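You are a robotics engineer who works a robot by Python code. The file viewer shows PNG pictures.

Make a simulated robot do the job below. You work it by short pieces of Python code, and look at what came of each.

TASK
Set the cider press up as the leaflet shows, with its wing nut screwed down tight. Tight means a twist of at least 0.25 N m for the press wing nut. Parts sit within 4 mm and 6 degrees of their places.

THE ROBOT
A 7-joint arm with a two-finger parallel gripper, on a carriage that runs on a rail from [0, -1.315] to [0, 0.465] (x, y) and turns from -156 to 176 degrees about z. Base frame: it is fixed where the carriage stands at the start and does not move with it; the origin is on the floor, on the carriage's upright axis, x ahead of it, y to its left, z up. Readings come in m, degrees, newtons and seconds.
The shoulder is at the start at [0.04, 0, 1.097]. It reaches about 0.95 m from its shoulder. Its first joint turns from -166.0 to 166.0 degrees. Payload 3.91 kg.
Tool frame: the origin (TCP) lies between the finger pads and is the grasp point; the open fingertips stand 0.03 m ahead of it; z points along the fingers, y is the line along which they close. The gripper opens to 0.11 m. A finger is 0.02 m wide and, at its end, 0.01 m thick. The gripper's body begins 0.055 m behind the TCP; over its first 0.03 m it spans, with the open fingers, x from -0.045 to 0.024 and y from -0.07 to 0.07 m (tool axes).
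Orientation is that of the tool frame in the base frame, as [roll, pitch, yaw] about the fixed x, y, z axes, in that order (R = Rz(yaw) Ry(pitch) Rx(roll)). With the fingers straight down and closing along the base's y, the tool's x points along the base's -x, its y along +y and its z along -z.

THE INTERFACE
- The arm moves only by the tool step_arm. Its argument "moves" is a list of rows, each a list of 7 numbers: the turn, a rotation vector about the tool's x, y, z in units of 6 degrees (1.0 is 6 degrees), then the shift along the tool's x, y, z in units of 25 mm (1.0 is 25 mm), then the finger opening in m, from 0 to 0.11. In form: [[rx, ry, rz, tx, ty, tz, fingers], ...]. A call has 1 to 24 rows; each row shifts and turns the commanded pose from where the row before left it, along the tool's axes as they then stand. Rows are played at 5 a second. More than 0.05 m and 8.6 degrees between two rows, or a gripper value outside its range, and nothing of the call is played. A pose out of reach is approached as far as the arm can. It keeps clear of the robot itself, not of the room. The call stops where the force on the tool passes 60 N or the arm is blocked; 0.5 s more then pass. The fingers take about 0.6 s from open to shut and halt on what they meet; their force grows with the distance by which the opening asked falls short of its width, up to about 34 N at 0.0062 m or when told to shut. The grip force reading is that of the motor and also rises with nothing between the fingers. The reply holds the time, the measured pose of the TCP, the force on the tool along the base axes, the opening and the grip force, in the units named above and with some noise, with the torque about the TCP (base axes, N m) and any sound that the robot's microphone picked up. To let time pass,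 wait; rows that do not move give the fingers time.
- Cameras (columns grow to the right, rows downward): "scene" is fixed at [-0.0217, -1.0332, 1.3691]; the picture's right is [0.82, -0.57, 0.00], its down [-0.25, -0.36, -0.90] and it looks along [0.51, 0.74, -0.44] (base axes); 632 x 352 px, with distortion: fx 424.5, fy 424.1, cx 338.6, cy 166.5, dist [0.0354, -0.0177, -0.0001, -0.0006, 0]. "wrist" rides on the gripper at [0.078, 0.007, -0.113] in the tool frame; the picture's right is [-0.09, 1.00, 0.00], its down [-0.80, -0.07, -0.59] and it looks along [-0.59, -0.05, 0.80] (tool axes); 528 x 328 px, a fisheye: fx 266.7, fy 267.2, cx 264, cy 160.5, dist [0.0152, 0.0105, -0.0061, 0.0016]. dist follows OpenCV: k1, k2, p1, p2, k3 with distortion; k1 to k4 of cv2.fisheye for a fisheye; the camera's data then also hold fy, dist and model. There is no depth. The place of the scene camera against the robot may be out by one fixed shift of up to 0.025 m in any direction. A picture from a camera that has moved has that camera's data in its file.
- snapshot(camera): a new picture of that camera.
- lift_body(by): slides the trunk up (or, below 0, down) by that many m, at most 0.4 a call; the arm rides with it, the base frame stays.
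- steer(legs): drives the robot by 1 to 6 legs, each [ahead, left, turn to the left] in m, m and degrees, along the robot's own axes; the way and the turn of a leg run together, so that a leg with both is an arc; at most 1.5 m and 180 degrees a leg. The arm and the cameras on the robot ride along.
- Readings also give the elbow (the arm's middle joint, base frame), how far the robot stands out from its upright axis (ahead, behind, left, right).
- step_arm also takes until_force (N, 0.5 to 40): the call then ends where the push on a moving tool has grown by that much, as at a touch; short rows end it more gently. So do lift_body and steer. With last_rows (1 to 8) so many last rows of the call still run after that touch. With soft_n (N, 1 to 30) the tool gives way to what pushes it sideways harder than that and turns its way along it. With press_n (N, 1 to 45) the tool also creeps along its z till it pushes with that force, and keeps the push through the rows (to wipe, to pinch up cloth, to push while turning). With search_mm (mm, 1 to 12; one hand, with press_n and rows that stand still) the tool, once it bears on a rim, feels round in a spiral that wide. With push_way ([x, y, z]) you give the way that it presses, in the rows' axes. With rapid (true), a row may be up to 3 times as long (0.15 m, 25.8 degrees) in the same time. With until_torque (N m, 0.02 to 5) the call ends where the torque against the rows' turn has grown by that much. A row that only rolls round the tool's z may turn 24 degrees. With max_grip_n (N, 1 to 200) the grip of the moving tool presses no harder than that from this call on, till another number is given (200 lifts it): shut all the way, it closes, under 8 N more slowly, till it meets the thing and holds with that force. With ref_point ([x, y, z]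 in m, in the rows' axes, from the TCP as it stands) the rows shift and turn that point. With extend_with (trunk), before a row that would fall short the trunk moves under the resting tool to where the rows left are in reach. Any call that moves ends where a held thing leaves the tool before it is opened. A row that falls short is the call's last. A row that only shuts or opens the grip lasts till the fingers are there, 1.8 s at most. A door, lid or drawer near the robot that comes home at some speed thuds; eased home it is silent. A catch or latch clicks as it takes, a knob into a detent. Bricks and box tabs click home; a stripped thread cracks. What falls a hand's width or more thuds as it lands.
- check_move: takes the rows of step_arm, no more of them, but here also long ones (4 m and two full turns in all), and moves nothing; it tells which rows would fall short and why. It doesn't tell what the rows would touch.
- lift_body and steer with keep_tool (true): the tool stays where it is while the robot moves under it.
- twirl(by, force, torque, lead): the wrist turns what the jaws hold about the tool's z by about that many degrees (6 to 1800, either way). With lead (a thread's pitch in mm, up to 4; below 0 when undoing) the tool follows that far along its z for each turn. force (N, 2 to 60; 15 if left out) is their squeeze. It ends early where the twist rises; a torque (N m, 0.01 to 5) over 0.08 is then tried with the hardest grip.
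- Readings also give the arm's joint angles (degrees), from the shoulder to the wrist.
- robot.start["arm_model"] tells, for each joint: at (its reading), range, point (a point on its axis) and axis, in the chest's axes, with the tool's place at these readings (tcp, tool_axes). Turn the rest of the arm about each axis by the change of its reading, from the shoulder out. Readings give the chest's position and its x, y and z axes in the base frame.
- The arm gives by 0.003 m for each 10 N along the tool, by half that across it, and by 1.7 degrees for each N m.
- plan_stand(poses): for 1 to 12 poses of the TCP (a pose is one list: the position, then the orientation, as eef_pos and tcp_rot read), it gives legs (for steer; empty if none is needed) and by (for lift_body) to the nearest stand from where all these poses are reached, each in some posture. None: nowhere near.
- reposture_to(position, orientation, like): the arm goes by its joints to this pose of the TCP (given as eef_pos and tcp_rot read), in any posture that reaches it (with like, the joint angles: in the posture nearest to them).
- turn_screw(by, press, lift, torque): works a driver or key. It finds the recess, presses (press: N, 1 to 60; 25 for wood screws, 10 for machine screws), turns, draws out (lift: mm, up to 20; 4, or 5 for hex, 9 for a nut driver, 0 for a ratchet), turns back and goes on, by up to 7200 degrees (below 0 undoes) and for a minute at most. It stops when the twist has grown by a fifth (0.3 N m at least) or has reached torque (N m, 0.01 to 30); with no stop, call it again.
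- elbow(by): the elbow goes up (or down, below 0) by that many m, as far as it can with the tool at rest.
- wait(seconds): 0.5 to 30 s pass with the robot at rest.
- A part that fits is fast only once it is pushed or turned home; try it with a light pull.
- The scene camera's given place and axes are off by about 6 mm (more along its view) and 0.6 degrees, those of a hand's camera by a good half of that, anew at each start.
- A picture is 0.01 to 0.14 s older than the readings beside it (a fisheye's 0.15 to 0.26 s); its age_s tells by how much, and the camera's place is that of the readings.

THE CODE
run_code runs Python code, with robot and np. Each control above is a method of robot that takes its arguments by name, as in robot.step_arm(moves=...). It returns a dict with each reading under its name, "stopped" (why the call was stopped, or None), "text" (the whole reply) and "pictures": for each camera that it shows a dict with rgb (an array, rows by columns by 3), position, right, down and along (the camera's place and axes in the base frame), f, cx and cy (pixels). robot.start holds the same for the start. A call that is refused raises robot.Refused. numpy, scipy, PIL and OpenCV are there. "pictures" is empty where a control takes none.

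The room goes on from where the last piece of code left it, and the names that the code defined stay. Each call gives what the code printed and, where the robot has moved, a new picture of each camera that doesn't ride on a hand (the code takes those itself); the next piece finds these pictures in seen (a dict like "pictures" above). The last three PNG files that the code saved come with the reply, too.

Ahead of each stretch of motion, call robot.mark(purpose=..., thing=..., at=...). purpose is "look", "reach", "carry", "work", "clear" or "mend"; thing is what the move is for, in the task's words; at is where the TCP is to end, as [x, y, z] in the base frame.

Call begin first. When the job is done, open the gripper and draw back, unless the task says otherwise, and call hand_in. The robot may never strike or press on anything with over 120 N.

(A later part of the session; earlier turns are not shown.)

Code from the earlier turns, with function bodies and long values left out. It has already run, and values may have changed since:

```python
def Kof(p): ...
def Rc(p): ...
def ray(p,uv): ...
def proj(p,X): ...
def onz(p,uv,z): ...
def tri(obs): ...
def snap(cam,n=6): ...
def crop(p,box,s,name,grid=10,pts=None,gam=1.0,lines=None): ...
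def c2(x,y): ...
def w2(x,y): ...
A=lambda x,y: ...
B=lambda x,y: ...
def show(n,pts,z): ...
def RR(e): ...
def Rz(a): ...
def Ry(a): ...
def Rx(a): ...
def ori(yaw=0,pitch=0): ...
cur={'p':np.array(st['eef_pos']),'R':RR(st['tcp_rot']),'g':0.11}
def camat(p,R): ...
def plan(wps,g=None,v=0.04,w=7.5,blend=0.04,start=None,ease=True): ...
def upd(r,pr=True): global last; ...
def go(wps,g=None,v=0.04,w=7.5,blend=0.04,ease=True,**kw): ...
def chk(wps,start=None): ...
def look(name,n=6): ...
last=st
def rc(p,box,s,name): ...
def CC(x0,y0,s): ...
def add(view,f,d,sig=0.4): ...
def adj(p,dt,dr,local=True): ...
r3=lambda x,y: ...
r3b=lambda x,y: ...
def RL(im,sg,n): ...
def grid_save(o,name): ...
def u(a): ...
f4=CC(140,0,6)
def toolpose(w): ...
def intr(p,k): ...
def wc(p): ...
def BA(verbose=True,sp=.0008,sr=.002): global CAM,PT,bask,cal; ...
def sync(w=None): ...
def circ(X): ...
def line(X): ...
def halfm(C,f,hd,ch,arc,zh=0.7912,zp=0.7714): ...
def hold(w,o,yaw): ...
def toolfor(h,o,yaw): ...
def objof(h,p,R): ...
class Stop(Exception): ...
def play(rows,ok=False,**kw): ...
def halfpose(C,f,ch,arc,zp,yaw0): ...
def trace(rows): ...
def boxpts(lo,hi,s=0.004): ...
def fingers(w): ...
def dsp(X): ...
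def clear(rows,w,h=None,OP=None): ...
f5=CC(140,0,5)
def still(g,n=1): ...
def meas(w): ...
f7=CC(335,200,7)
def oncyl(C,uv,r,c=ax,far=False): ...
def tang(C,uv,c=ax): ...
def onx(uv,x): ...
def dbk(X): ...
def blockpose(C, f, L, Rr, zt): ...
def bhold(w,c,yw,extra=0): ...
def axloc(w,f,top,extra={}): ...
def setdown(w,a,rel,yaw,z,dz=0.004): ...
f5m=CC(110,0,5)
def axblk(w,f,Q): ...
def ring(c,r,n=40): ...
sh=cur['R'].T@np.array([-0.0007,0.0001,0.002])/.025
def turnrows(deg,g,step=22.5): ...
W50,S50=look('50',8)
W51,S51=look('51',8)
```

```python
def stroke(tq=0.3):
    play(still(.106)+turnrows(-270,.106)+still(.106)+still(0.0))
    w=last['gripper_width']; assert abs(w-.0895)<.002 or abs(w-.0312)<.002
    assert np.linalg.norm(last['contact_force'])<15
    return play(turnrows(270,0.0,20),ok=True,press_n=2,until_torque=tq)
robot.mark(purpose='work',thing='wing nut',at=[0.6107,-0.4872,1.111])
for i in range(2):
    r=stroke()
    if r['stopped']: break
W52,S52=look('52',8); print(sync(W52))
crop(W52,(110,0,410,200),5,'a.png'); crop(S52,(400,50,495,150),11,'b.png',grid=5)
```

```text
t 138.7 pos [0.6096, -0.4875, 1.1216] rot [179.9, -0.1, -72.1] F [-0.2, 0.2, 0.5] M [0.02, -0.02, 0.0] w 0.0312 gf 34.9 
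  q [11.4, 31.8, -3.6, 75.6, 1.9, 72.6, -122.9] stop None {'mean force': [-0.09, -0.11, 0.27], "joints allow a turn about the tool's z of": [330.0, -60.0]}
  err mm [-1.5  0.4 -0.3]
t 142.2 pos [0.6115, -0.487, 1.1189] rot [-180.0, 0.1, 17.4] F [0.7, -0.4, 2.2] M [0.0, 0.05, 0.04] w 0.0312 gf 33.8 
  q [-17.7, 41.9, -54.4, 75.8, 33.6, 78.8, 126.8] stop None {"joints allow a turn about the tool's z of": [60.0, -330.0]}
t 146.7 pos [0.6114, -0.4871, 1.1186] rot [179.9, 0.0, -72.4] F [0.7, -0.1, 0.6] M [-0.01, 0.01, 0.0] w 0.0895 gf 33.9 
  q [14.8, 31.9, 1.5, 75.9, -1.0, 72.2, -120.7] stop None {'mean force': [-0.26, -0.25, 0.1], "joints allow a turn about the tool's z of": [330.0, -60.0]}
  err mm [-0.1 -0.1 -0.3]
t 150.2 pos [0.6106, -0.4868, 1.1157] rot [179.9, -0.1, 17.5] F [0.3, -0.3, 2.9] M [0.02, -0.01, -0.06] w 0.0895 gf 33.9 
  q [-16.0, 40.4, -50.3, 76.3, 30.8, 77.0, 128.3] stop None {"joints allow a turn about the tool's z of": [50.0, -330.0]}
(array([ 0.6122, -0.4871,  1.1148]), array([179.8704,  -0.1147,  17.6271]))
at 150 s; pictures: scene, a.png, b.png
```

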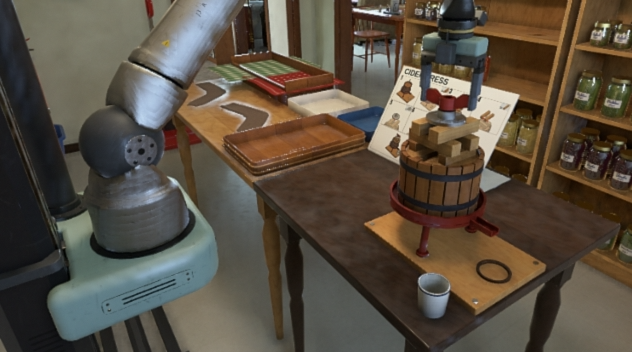

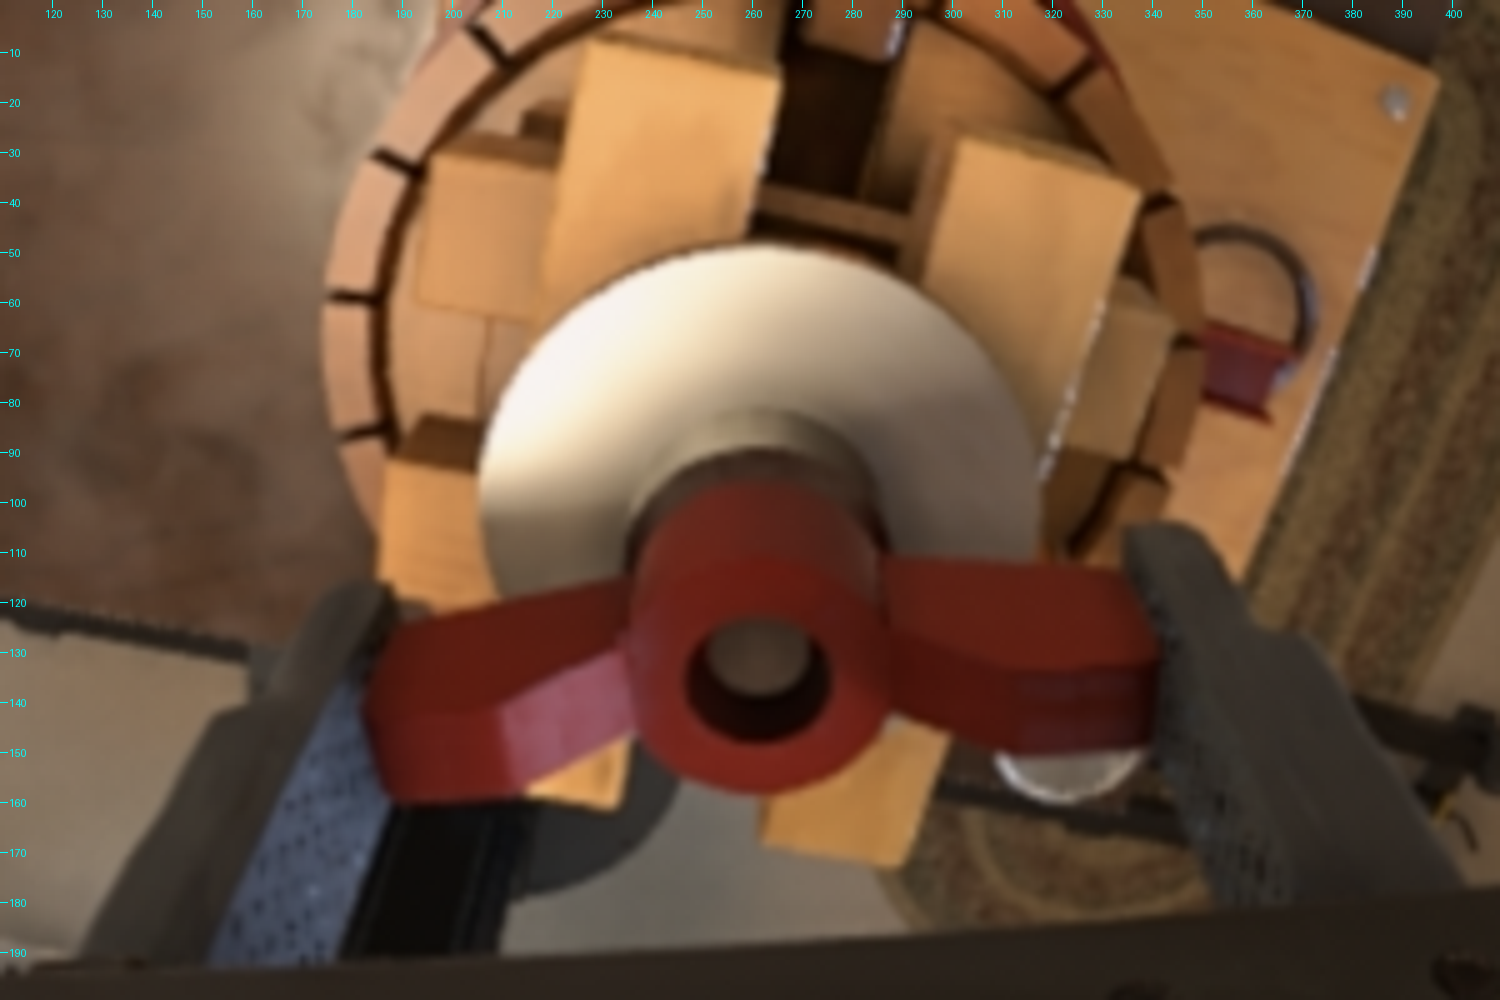

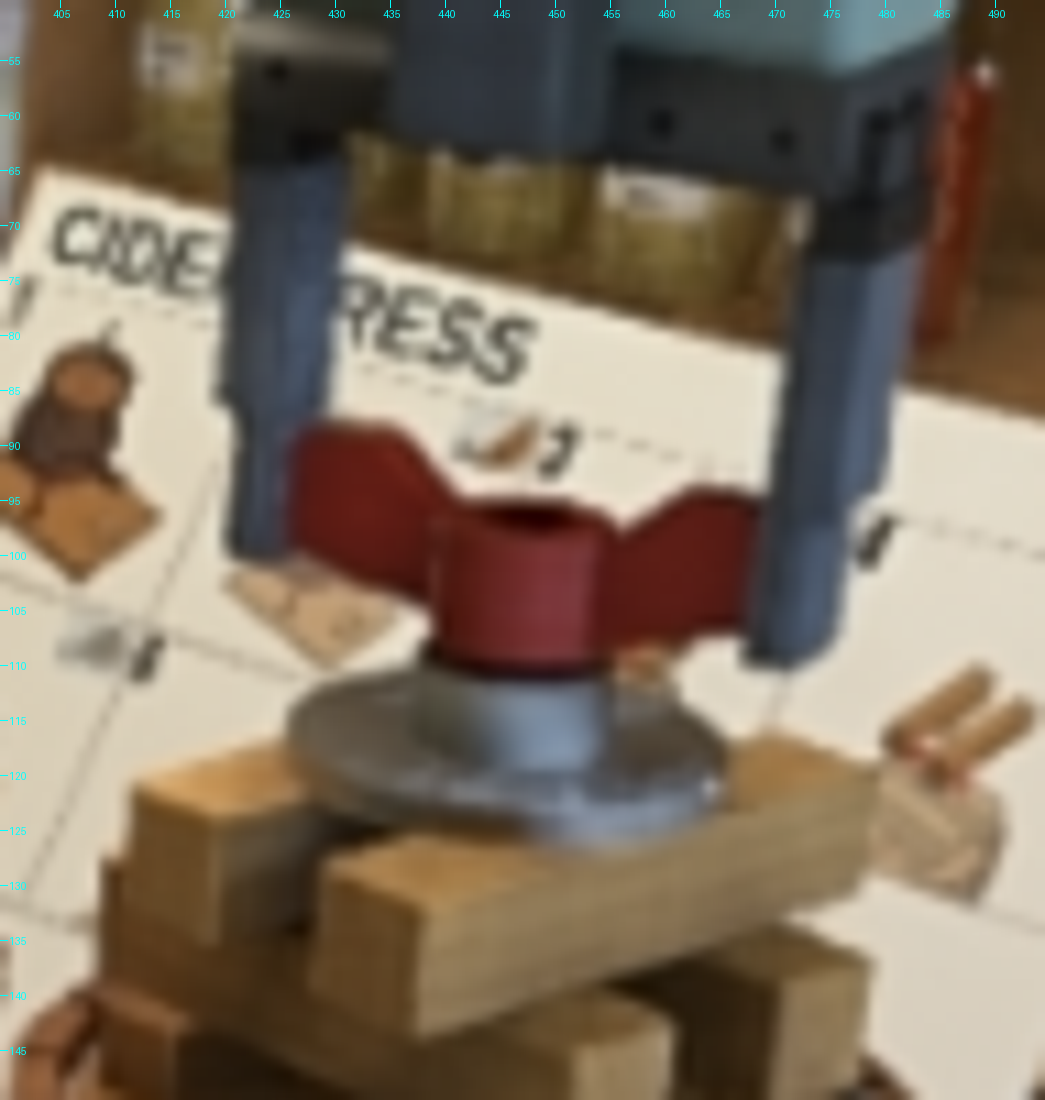

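```python
play(still(.106)+turnrows(-270,.106)+still(.106)+still(0.0))
assert abs(last['gripper_width']-.0312)<.002
ang=[10]+[20]*7+[15,12,9]+[7]*12
print(sum(ang),len(ang))
r=play([[0,0,a_/6,0,0,0,0.0] for a_ in ang],ok=True,press_n=2,until_torque=0.2)
W53,S53=look('53',8); print(sync(W53))
crop(W53,(110,0,410,200),5,'a.png'); crop(S53,(400,50,495,150),11,'b.png',grid=5)
```

```text
t 154.4 pos [0.6105, -0.4869, 1.1153] rot [180.0, -0.5, -72.5] F [-0.3, 0.3, 0.3] M [-0.06, 0.01, -0.05] w 0.0317 gf 34.2 
  q [18.0, 32.1, 6.6, 76.5, -4.1, 71.5, -118.7] stop None {'mean force': [-0.14, -0.05, -0.08], "joints allow a turn about the tool's z of": [320.0, -60.0]}
  err mm [-0.9  0.1  0. ]
270 23
t 159.5 pos [0.6102, -0.487, 1.112] rot [-180.0, 0.0, 17.2] F [0.7, 0.6, 2.0] M [-0.01, 0.12, 0.04] w 0.0317 gf 33.6 
  q [-14.0, 39.3, -46.3, 76.5, 28.2, 75.8, 130.3] stop None {"joints allow a turn about the tool's z of": [60.0, -330.0]}
(array([ 0.6119, -0.4872,  1.112 ]), array([179.9805,   0.1189,  17.2056]))
at 159 s; pictures: scene, a.png, b.png
```

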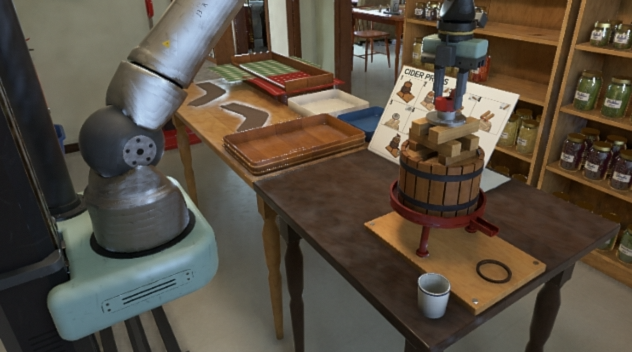

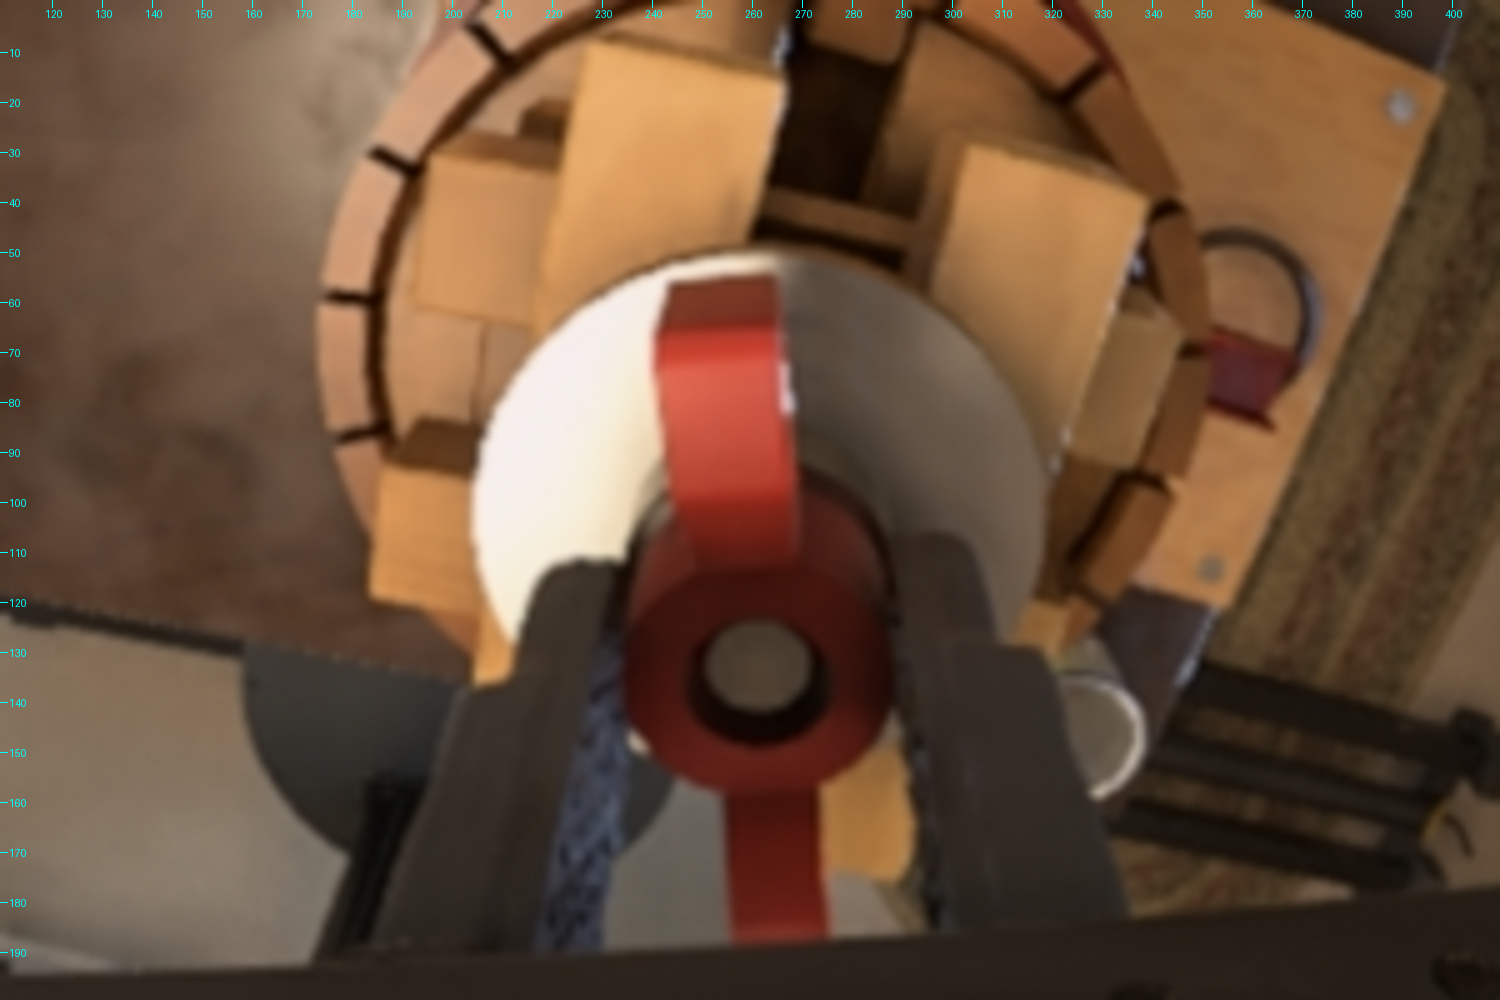

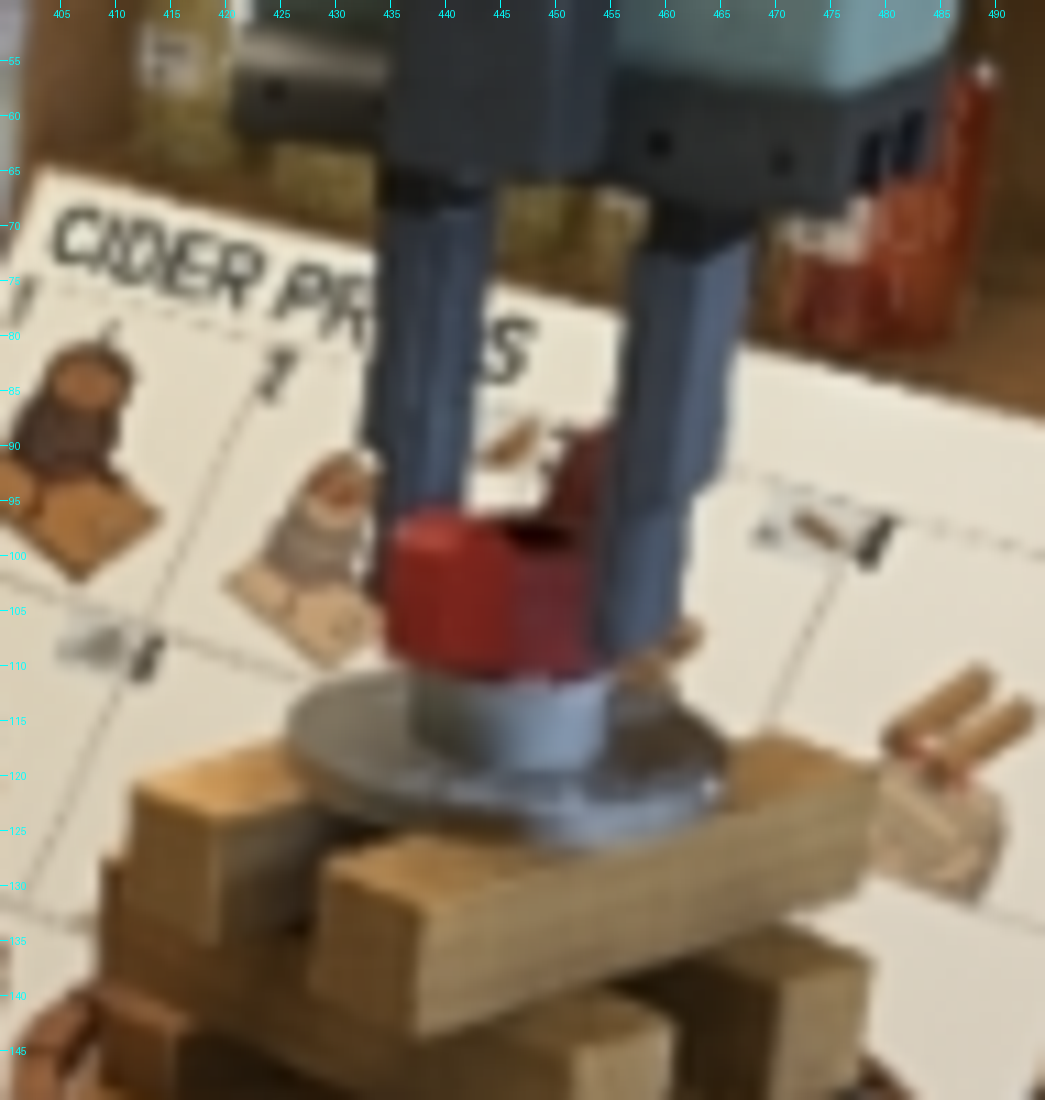

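```python
play(still(.106)+turnrows(-270,.106)+still(.106)+still(0.0))
assert abs(last['gripper_width']-.0895)<.002
r=play([[0,0,1.0,0,0,0,0.0]]*24,ok=True,press_n=2,until_torque=0.3); print(r['text'])
W54,S54=look('54',8); print(sync(W54))
crop(W54,(110,0,410,200),5,'a.png'); crop(S54,(400,50,495,150),11,'b.png',grid=5)
```

```text
t 164.0 pos [0.6105, -0.488, 1.1108] rot [179.9, -0.1, -72.4] F [-0.8, 0.1, 0.3] M [0.06, 0.07, -0.02] w 0.0896 gf 34.1 
  q [20.1, 32.5, 9.8, 76.7, -5.7, 71.3, -117.6] stop None {'mean force': [0.46, -0.14, 0.19], "joints allow a turn about the tool's z of": [330.0, -60.0]}
  err mm [-0.6 -0.9 -1.2]
t 168.5 pos [0.609, -0.4888, 1.109] rot [-179.9, 0.0, 176.0] F [0.2, -0.1, 0.6] M [0.15, -0.26, -0.25] w 0.0896 gf 34.2 
  q [6.0, 32.6, -12.1, 77.1, 6.7, 71.1, -14.4] stop stopped in row 20: the torque grew by the amount asked; the commanded pose is now the measured one {"joints allow a turn about the tool's z of": [210.0, -190.0], 'stopped in row 20': 'the torque grew by the amount asked; the commanded pose is now the measured one'}
time: 168.5
eef_pos: [0.609, -0.4888, 1.109]
tcp_rot: [-179.9, 0.0, 176.0]
contact_force: [0.2, -0.1, 0.6]
moment: [0.15, -0.26, -0.25]
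gripper_width: 0.0896
grasp_force: 34.2
joint angles: [6.0, 32.6, -12.1, 77.1, 6.7, 71.1, -14.4]
elbow: [0.2746, -0.3805, 1.3947]
joints allow a turn about the tool's z of: [210.0, -190.0]
trunk travel left (down, up): [-0.54, 0.05]
robot x, y, heading: [0.0038, -0.3485, 0.2]
stands out: [0.659, 0.209, 1.022, 1.178]
chest position: [-0.0009, -0.3479, 1.094]
chest axes: [[1.0, 0.0, 0.0], [0.0, 1.0, -0.0001], [0.0, 0.0001, 1.0]]
stopped in row 20: the torque grew by the amount asked; the commanded pose is now the measured one
(array([ 0.6109, -0.4855,  1.1095]), array([179.9936,  -0.0871, 175.9425]))
at 168 s; pictures: scene, a.png, b.png
```

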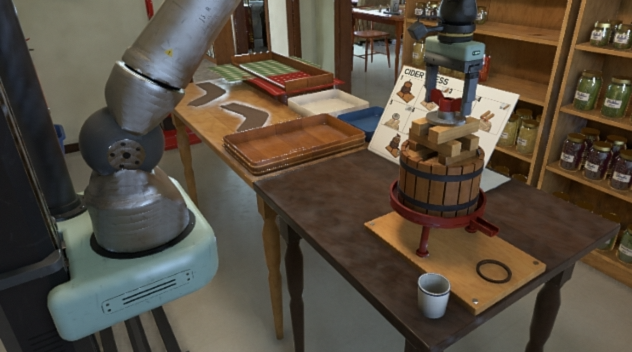

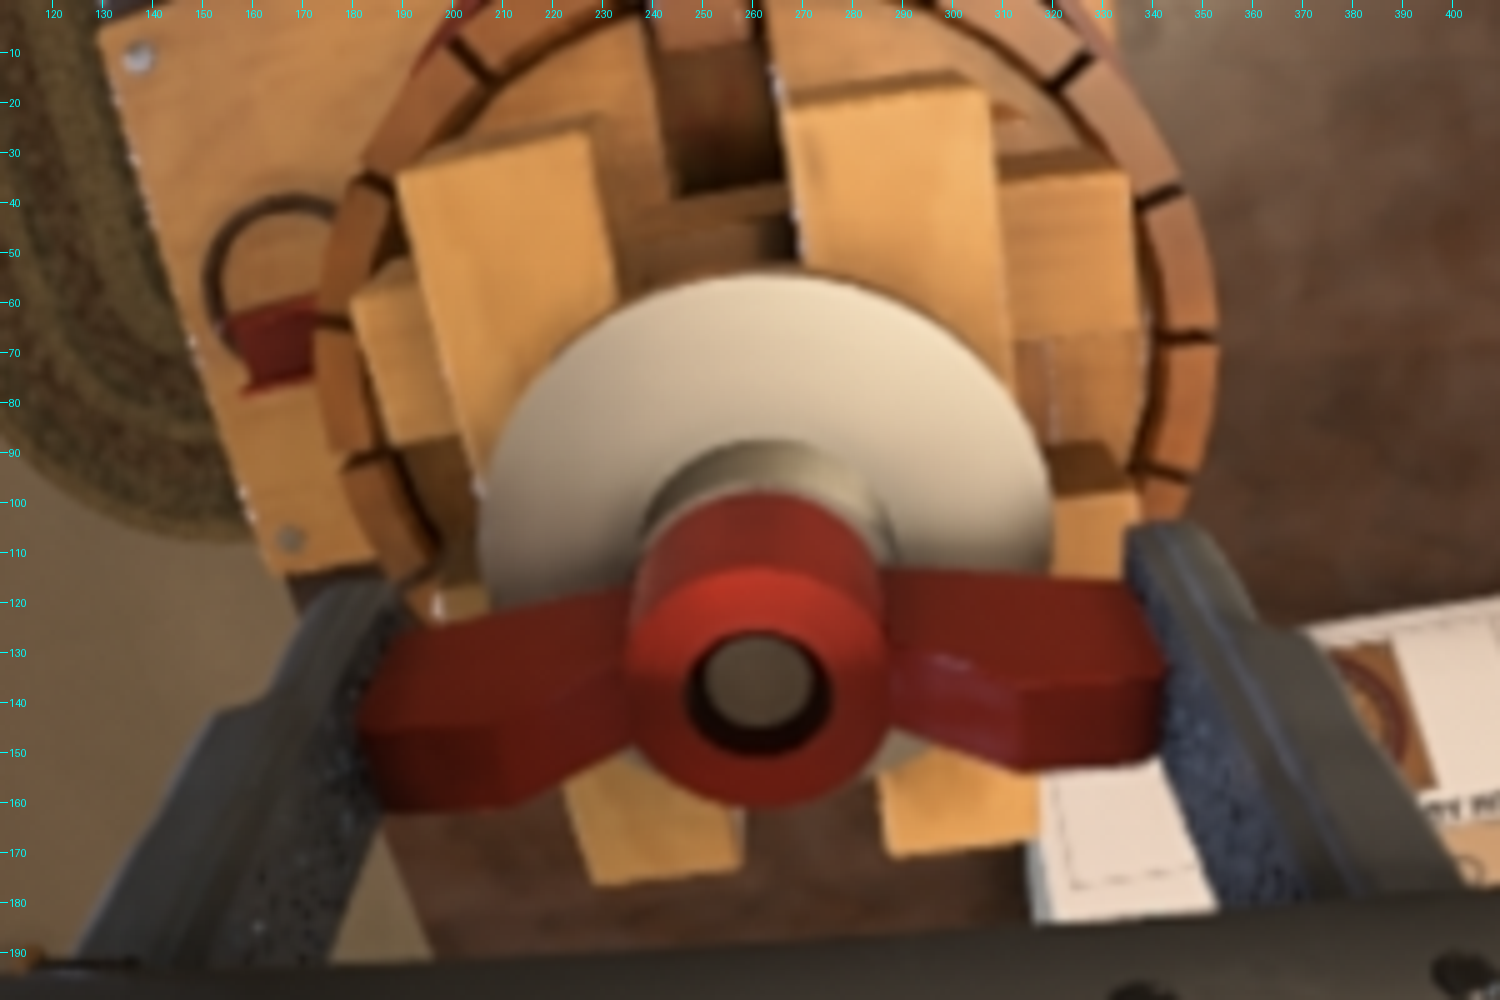

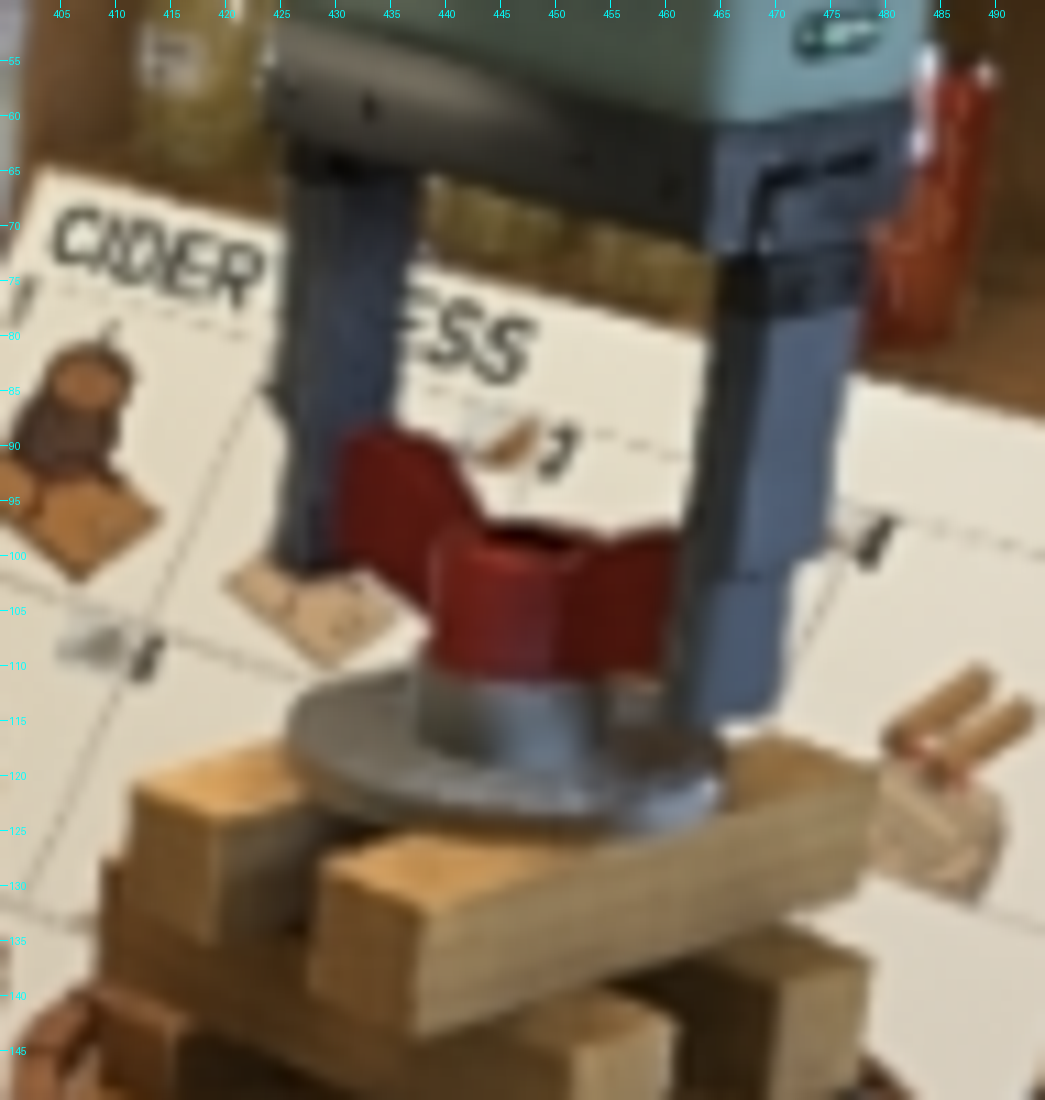

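```python
robot.mark(purpose='work',thing='wing nut',at=cur['p'].tolist())
r=play([[0,0,1.5/6,0,0,0,0.0]]+still(0.0,2),ok=True)
```

```text
t 169.2 pos [0.609, -0.4888, 1.109] rot [-180.0, 0.1, 175.6] F [-3.0, 1.2, 1.5] M [0.18, 0.23, 0.33] w 0.0896 gf 33.8 
  q [6.0, 32.6, -12.1, 77.0, 6.8, 71.1, -14.1] stop None {'mean force': [-2.99, 1.42, -0.09], "joints allow a turn about the tool's z of": [210.0, -190.0]}
  err mm [-0.9 -1.7 -0.2]
at 169 s; pictures: scene
```

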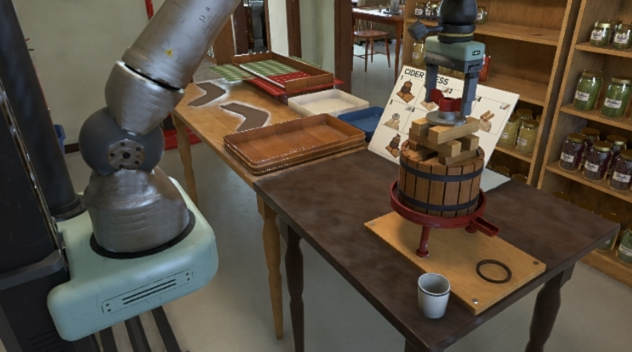

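```python
r=play([[0,0,1.5/6,0,0,0,0.0]]*2+still(0.0,2),ok=True)
```

```text
t 170.1 pos [0.609, -0.4887, 1.109] rot [-179.8, -0.1, 173.1] F [0.0, 0.0, 0.5] M [0.21, 0.21, 0.55] w 0.0896 gf 34.4 
  q [5.6, 32.6, -12.6, 77.0, 7.0, 71.1, -11.7] stop None {'mean force': [-0.43, -0.3, 0.27], "joints allow a turn about the tool's z of": [210.0, -200.0]}
  err mm [-0.9 -1.6 -0.2]
at 170 s; pictures: scene
```

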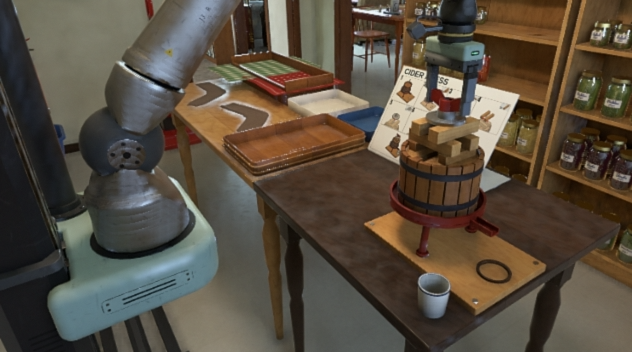

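```python
W55,S55=look('55',8); print(sync(W55))
red=lambda w:(w['rgb'][105:170,180:345,0].astype(float)>2.3*w['rgb'][105:170,180:345,1])
def angm(m):
    y,x=np.nonzero(m); c=np.cov(x,y); return np.degrees(.5*np.arctan2(2*c[0,1],c[0,0]-c[1,1]))
print('wing angle in hand',angm(red(W54)),angm(red(W55)))
crop(W55,(110,0,410,200),5,'a.png')
assert abs(angm(red(W54))-angm(red(W55)))<1.2
G=np.array([0.4506,-0.6414,0.824]); Rg=ori(50,8)
p=cur['p']
w1=[(p+[0,0,0.035],cur['R']),([0.595,-0.50,1.175],ori(-2,1))]
w2_=[([0.47,-0.63,1.14],ori(25,6)),(G+[-0.008,-0.008,0.15],Rg),(G+[-0.002,-0.002,0.05],Rg)]
robot.mark(purpose='clear',thing='wing nut',at=w1[-1][0])
play(still(.106)+plan(w1,g=.106,v=.03))
W56,S56=look('56',8)
rows=plan(w2_,g=0.082); clear(plan(w2_+[(G,Rg)]),.082)
robot.mark(purpose='reach',thing='cup',at=G.tolist())
play(rows)
W57,S57=look('57',8); print(toolpose(W57)[0],cur['p'])
crop(W56,(110,0,410,200),5,'a.png'); crop(W57,(140,0,400,200),6,'b.png'); crop(S57,(380,80,540,325),5,'c.png')
```

```text
(array([ 0.611 , -0.4866,  1.1096]), array([-179.9563,   -0.1211,  173.0039]))
wing angle in hand -4.170997617019918 -4.19814837356064
t 171.9 pos [0.5923, -0.4991, 1.174] rot [179.9, 0.8, 176.9] F [0.5, 0.1, 0.4] M [0.0, 0.0, 0.01] w 0.106 gf 0.0 
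  q [7.7, 28.2, -12.3, 73.6, 6.3, 78.0, -16.7] stop None {"joints allow a turn about the tool's z of": [220.0, -170.0]}
  err mm [-2.7  0.9 -1. ]
rows 14 clear mm body/fing-spindle, body/fing-basket, obj [130.2  53.1  80.1 104.8] [ 1  1 13 13]
t 175.0 pos [0.447, -0.6405, 0.8736] rot [180.0, 8.3, -130.9] F [-1.0, 0.9, -0.5] M [-0.01, -0.05, -0.01] w 0.0814 gf 0.0 
  q [38.8, 40.5, -0.5, 107.2, 16.0, 33.1, -101.6] stop None {"joints allow a turn about the tool's z of": [310.0, -130.0]}
  err mm [-1.6  2.9 -0.4]
[ 0.4475 -0.6407  0.873 ] [ 0.4486 -0.6434  0.874 ]
at 175 s; pictures: scene, a.png, b.png, c.png
```

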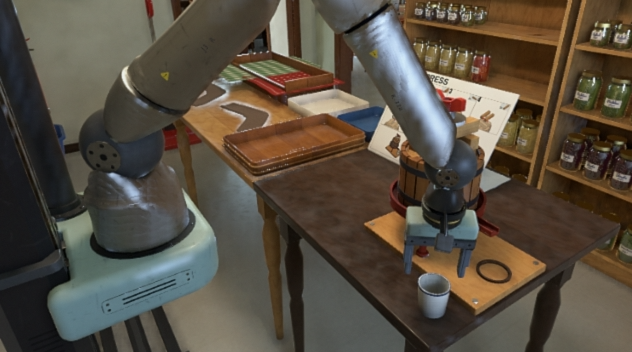

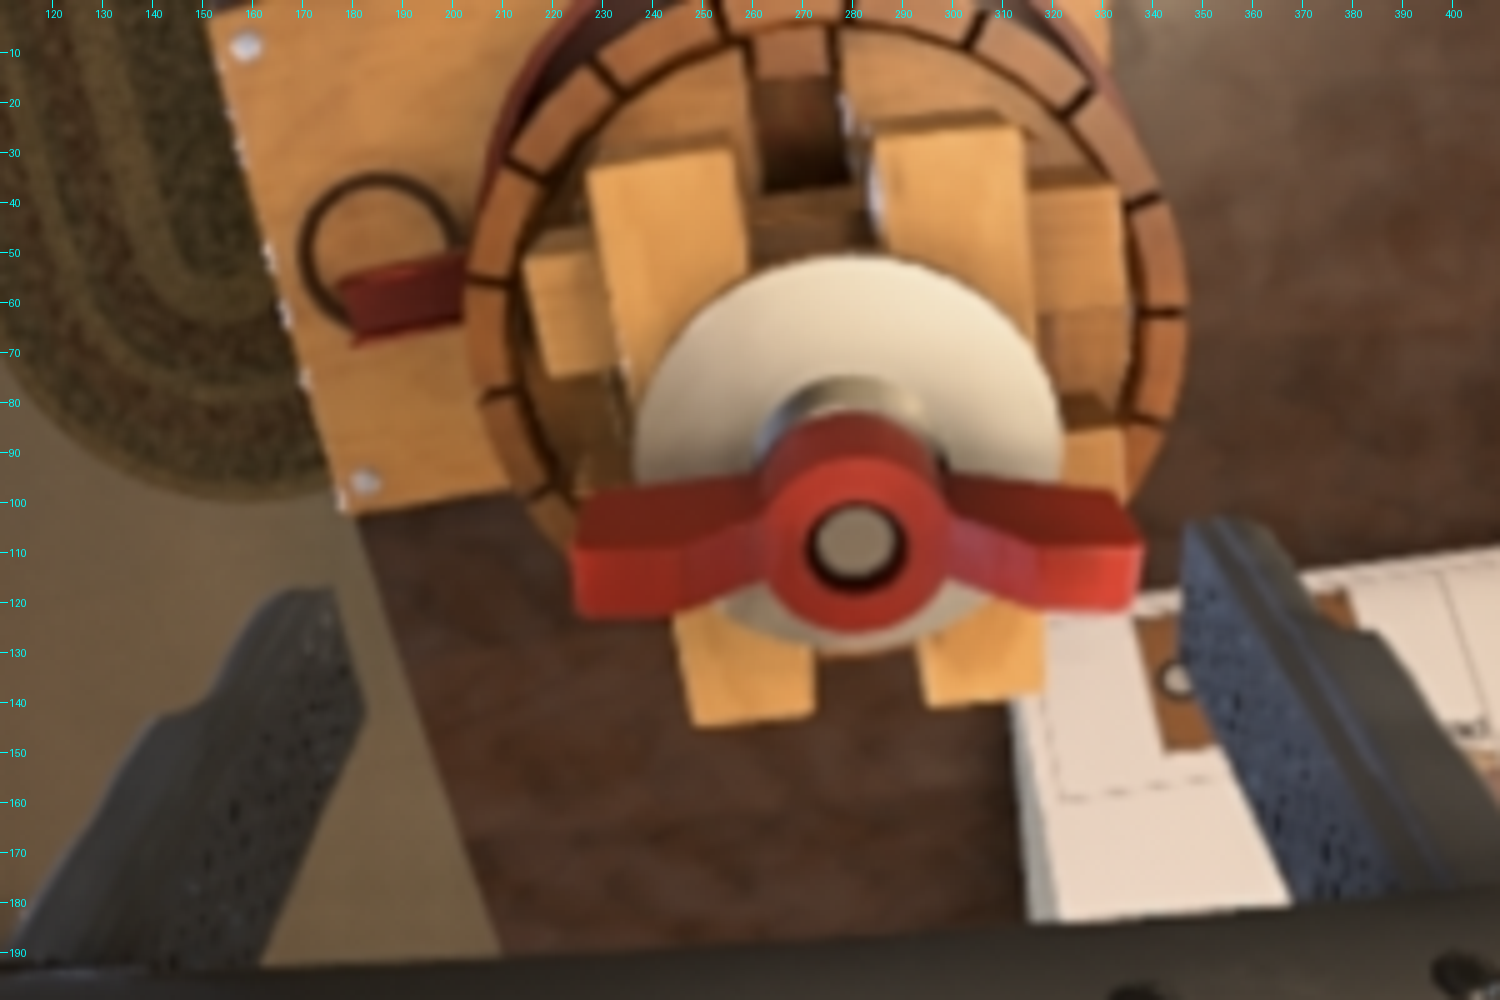

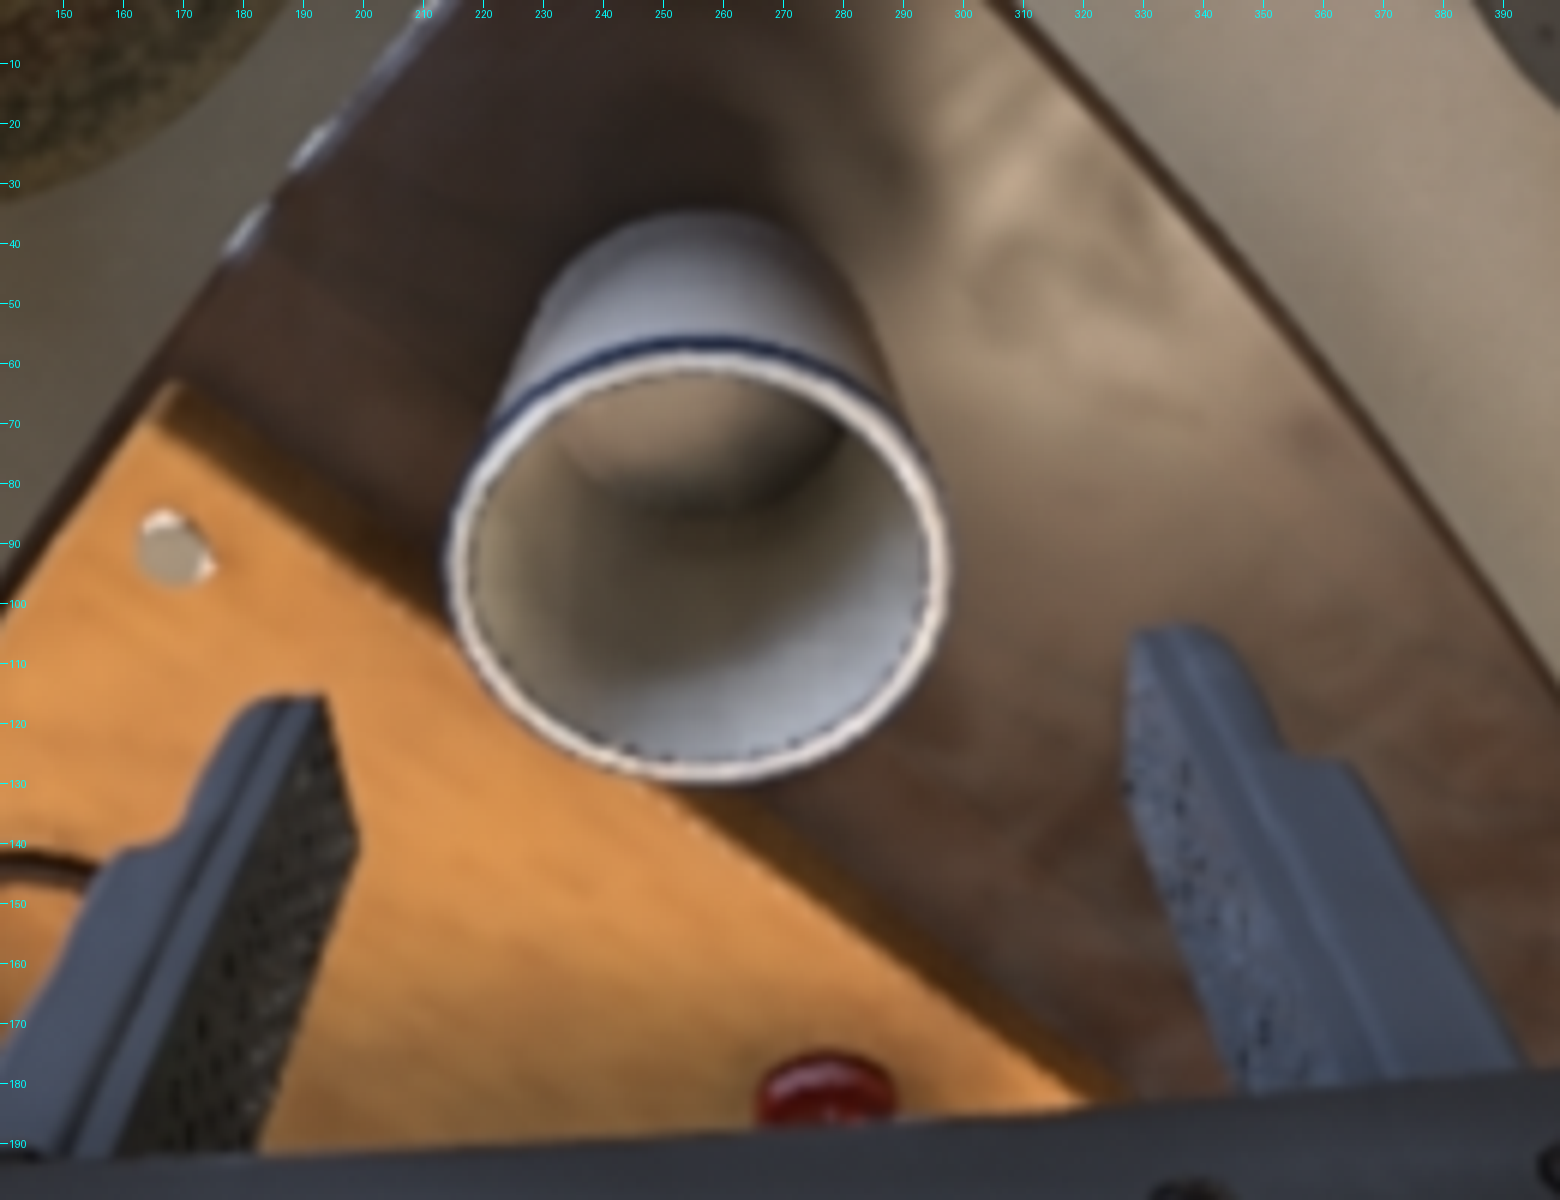

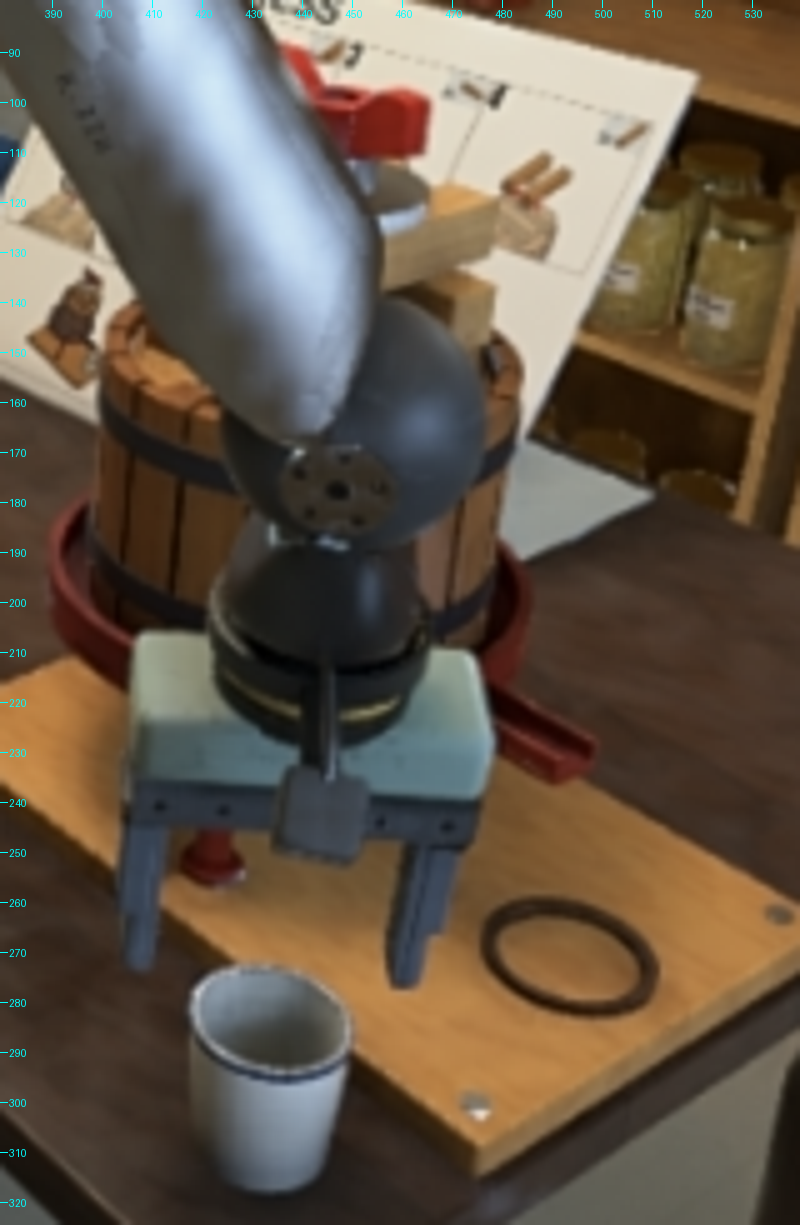

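```python
a=axloc(W56,f5m,(856,541),{'g90':(1160,313),'g270':(488,283),'g170':(832,15)})
for Q in ([(586,171),(732,148),(816,714),(694,727)],[(872,141),(1024,125),(1044,693),(927,708)]):
    X=onz(wc(W56),[f5m(*q) for q in Q],1.0505)-a; print(X.mean(0),X[:,:2].round(4).tolist())
X=onz(wc(W56),[f5m(575,583),f5m(1138,578)],1.103); d=X[1]-X[0]; print('wing',np.degrees(np.arctan2(d[1],d[0])))
C=wc(W57)
rim=circ(onz(C,[f4(*q) for q in [(456,565),(520,428),(698,359),(870,420),(940,565),(880,712),(705,774),(530,716)]],.8181)); print('rim',rim)
print('s2',onz(C,f4(175,552),PT['s2'][2])-PT['s2'],'c2',onz(C,f4(145,418),PT['c2'][2])-PT['c2'])
S=CAM['S']
print('rim scene',circ(onz(S,[f7(*q) for q in [(583,572),(620,522),(680,512),(765,540),(806,605),(770,652),(715,663),(630,636)]],.8181)))
print('ring scene outer',circ(onz(S,[f7(*q) for q in [(988,475),(1020,428),(1085,415),(1190,448),(1239,515)]],.7785)),'inner',circ(onz(S,[f7(*q) for q in [(1008,485),(1050,537),(1140,561),(1200,545),(1214,515)]],.7785)))
print('ring w10',circ(onz(CAM['10'],[f5(*q) for q in [(167,605),(200,528),(262,502),(330,530),(265,699),(200,675),(340,665)]],.7785)))
print('ring w56',circ(onz(wc(W56),[f5m(*q) for q in [(304,250),(325,200),(378,179),(430,198),(452,240),(335,312)]],.7785))[0]-np.r_[(onz(wc(W56),f5m(246,46),PT['s2'][2])-PT['s2'])[:2],0])
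print(PT['s2'],PT['s3'],PT['c2'])
off=cur['p']-toolpose(W57)[0]
G=np.array([rim[0][0],rim[0][1],0.823])-0.0015*u(50)+off*[.85,.85,.5]; print(G)
assert np.linalg.norm((G-cur['p'])[:2])<0.009
robot.mark(purpose='reach',thing='cup',at=G.tolist())
play(plan([(G,Rg)],v=0.02)+still(.082)+still(0.0),max_grip_n=18)
W58,S58=look('58',8); print(toolpose(W58)[0])
crop(W58,(140,0,400,200),6,'a.png'); crop(S58,(380,180,540,325),8,'b.png')
```

```text
axis here [ 0.6116 -0.4872  0.    ] [ 0.3 -0.9  0. ] [[-0.7, -2.4], [-28.1, 3.6], [2.5, -4.9]]
[-0.0006 -0.0255  1.0505] [[-0.0601, -0.0384], [-0.0601, -0.0125], [0.059, -0.0124], [0.0586, -0.0387]]
[0.001  0.0245 1.0505] [[-0.0582, 0.0117], [-0.0585, 0.0384], [0.06, 0.0367], [0.0606, 0.0113]]
wing 83.14515259010082
rim (array([ 0.4497, -0.6428,  0.0277]), np.float64(0.0003981986095152809))
s2 [-0.0013 -0.0012  0.    ] c2 [-0.0019 -0.0028  0.    ]
rim scene (array([ 0.4516, -0.6408,  0.028 ]), np.float64(0.0006245851028009314))
ring scene outer (array([ 0.6146, -0.652 ,  0.0342]), np.float64(0.0005898919185173476)) inner (array([ 0.6123, -0.6524,  0.0282]), np.float64(0.0004862743852449142))
ring w10 (array([ 0.6113, -0.6531,  0.0314]), np.float64(0.0008074346340754407))
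ring w56 [ 0.61   -0.6534  0.0307]
[ 0.5164 -0.6858  0.7771] [ 0.7064 -0.6851  0.7771] [ 0.5025 -0.6994  0.7753]
[ 0.4497 -0.6462  0.8235]
t 177.4 pos [0.4484, -0.6428, 0.8209] rot [180.0, 7.9, -131.1] F [-0.5, -1.0, -0.7] M [0.02, 0.03, -0.02] w 0.0557 gf 12.2 
  q [38.6, 46.9, -0.8, 105.8, 18.2, 28.2, -104.1] stop None {'mean force': [-0.17, -0.11, -0.2], "joints allow a turn about the tool's z of": [310.0, -130.0]}
  err mm [-1.3  3.4 -2.6]
[ 0.4484 -0.6435  0.8225]
at 177 s; pictures: scene, a.png, b.png
```

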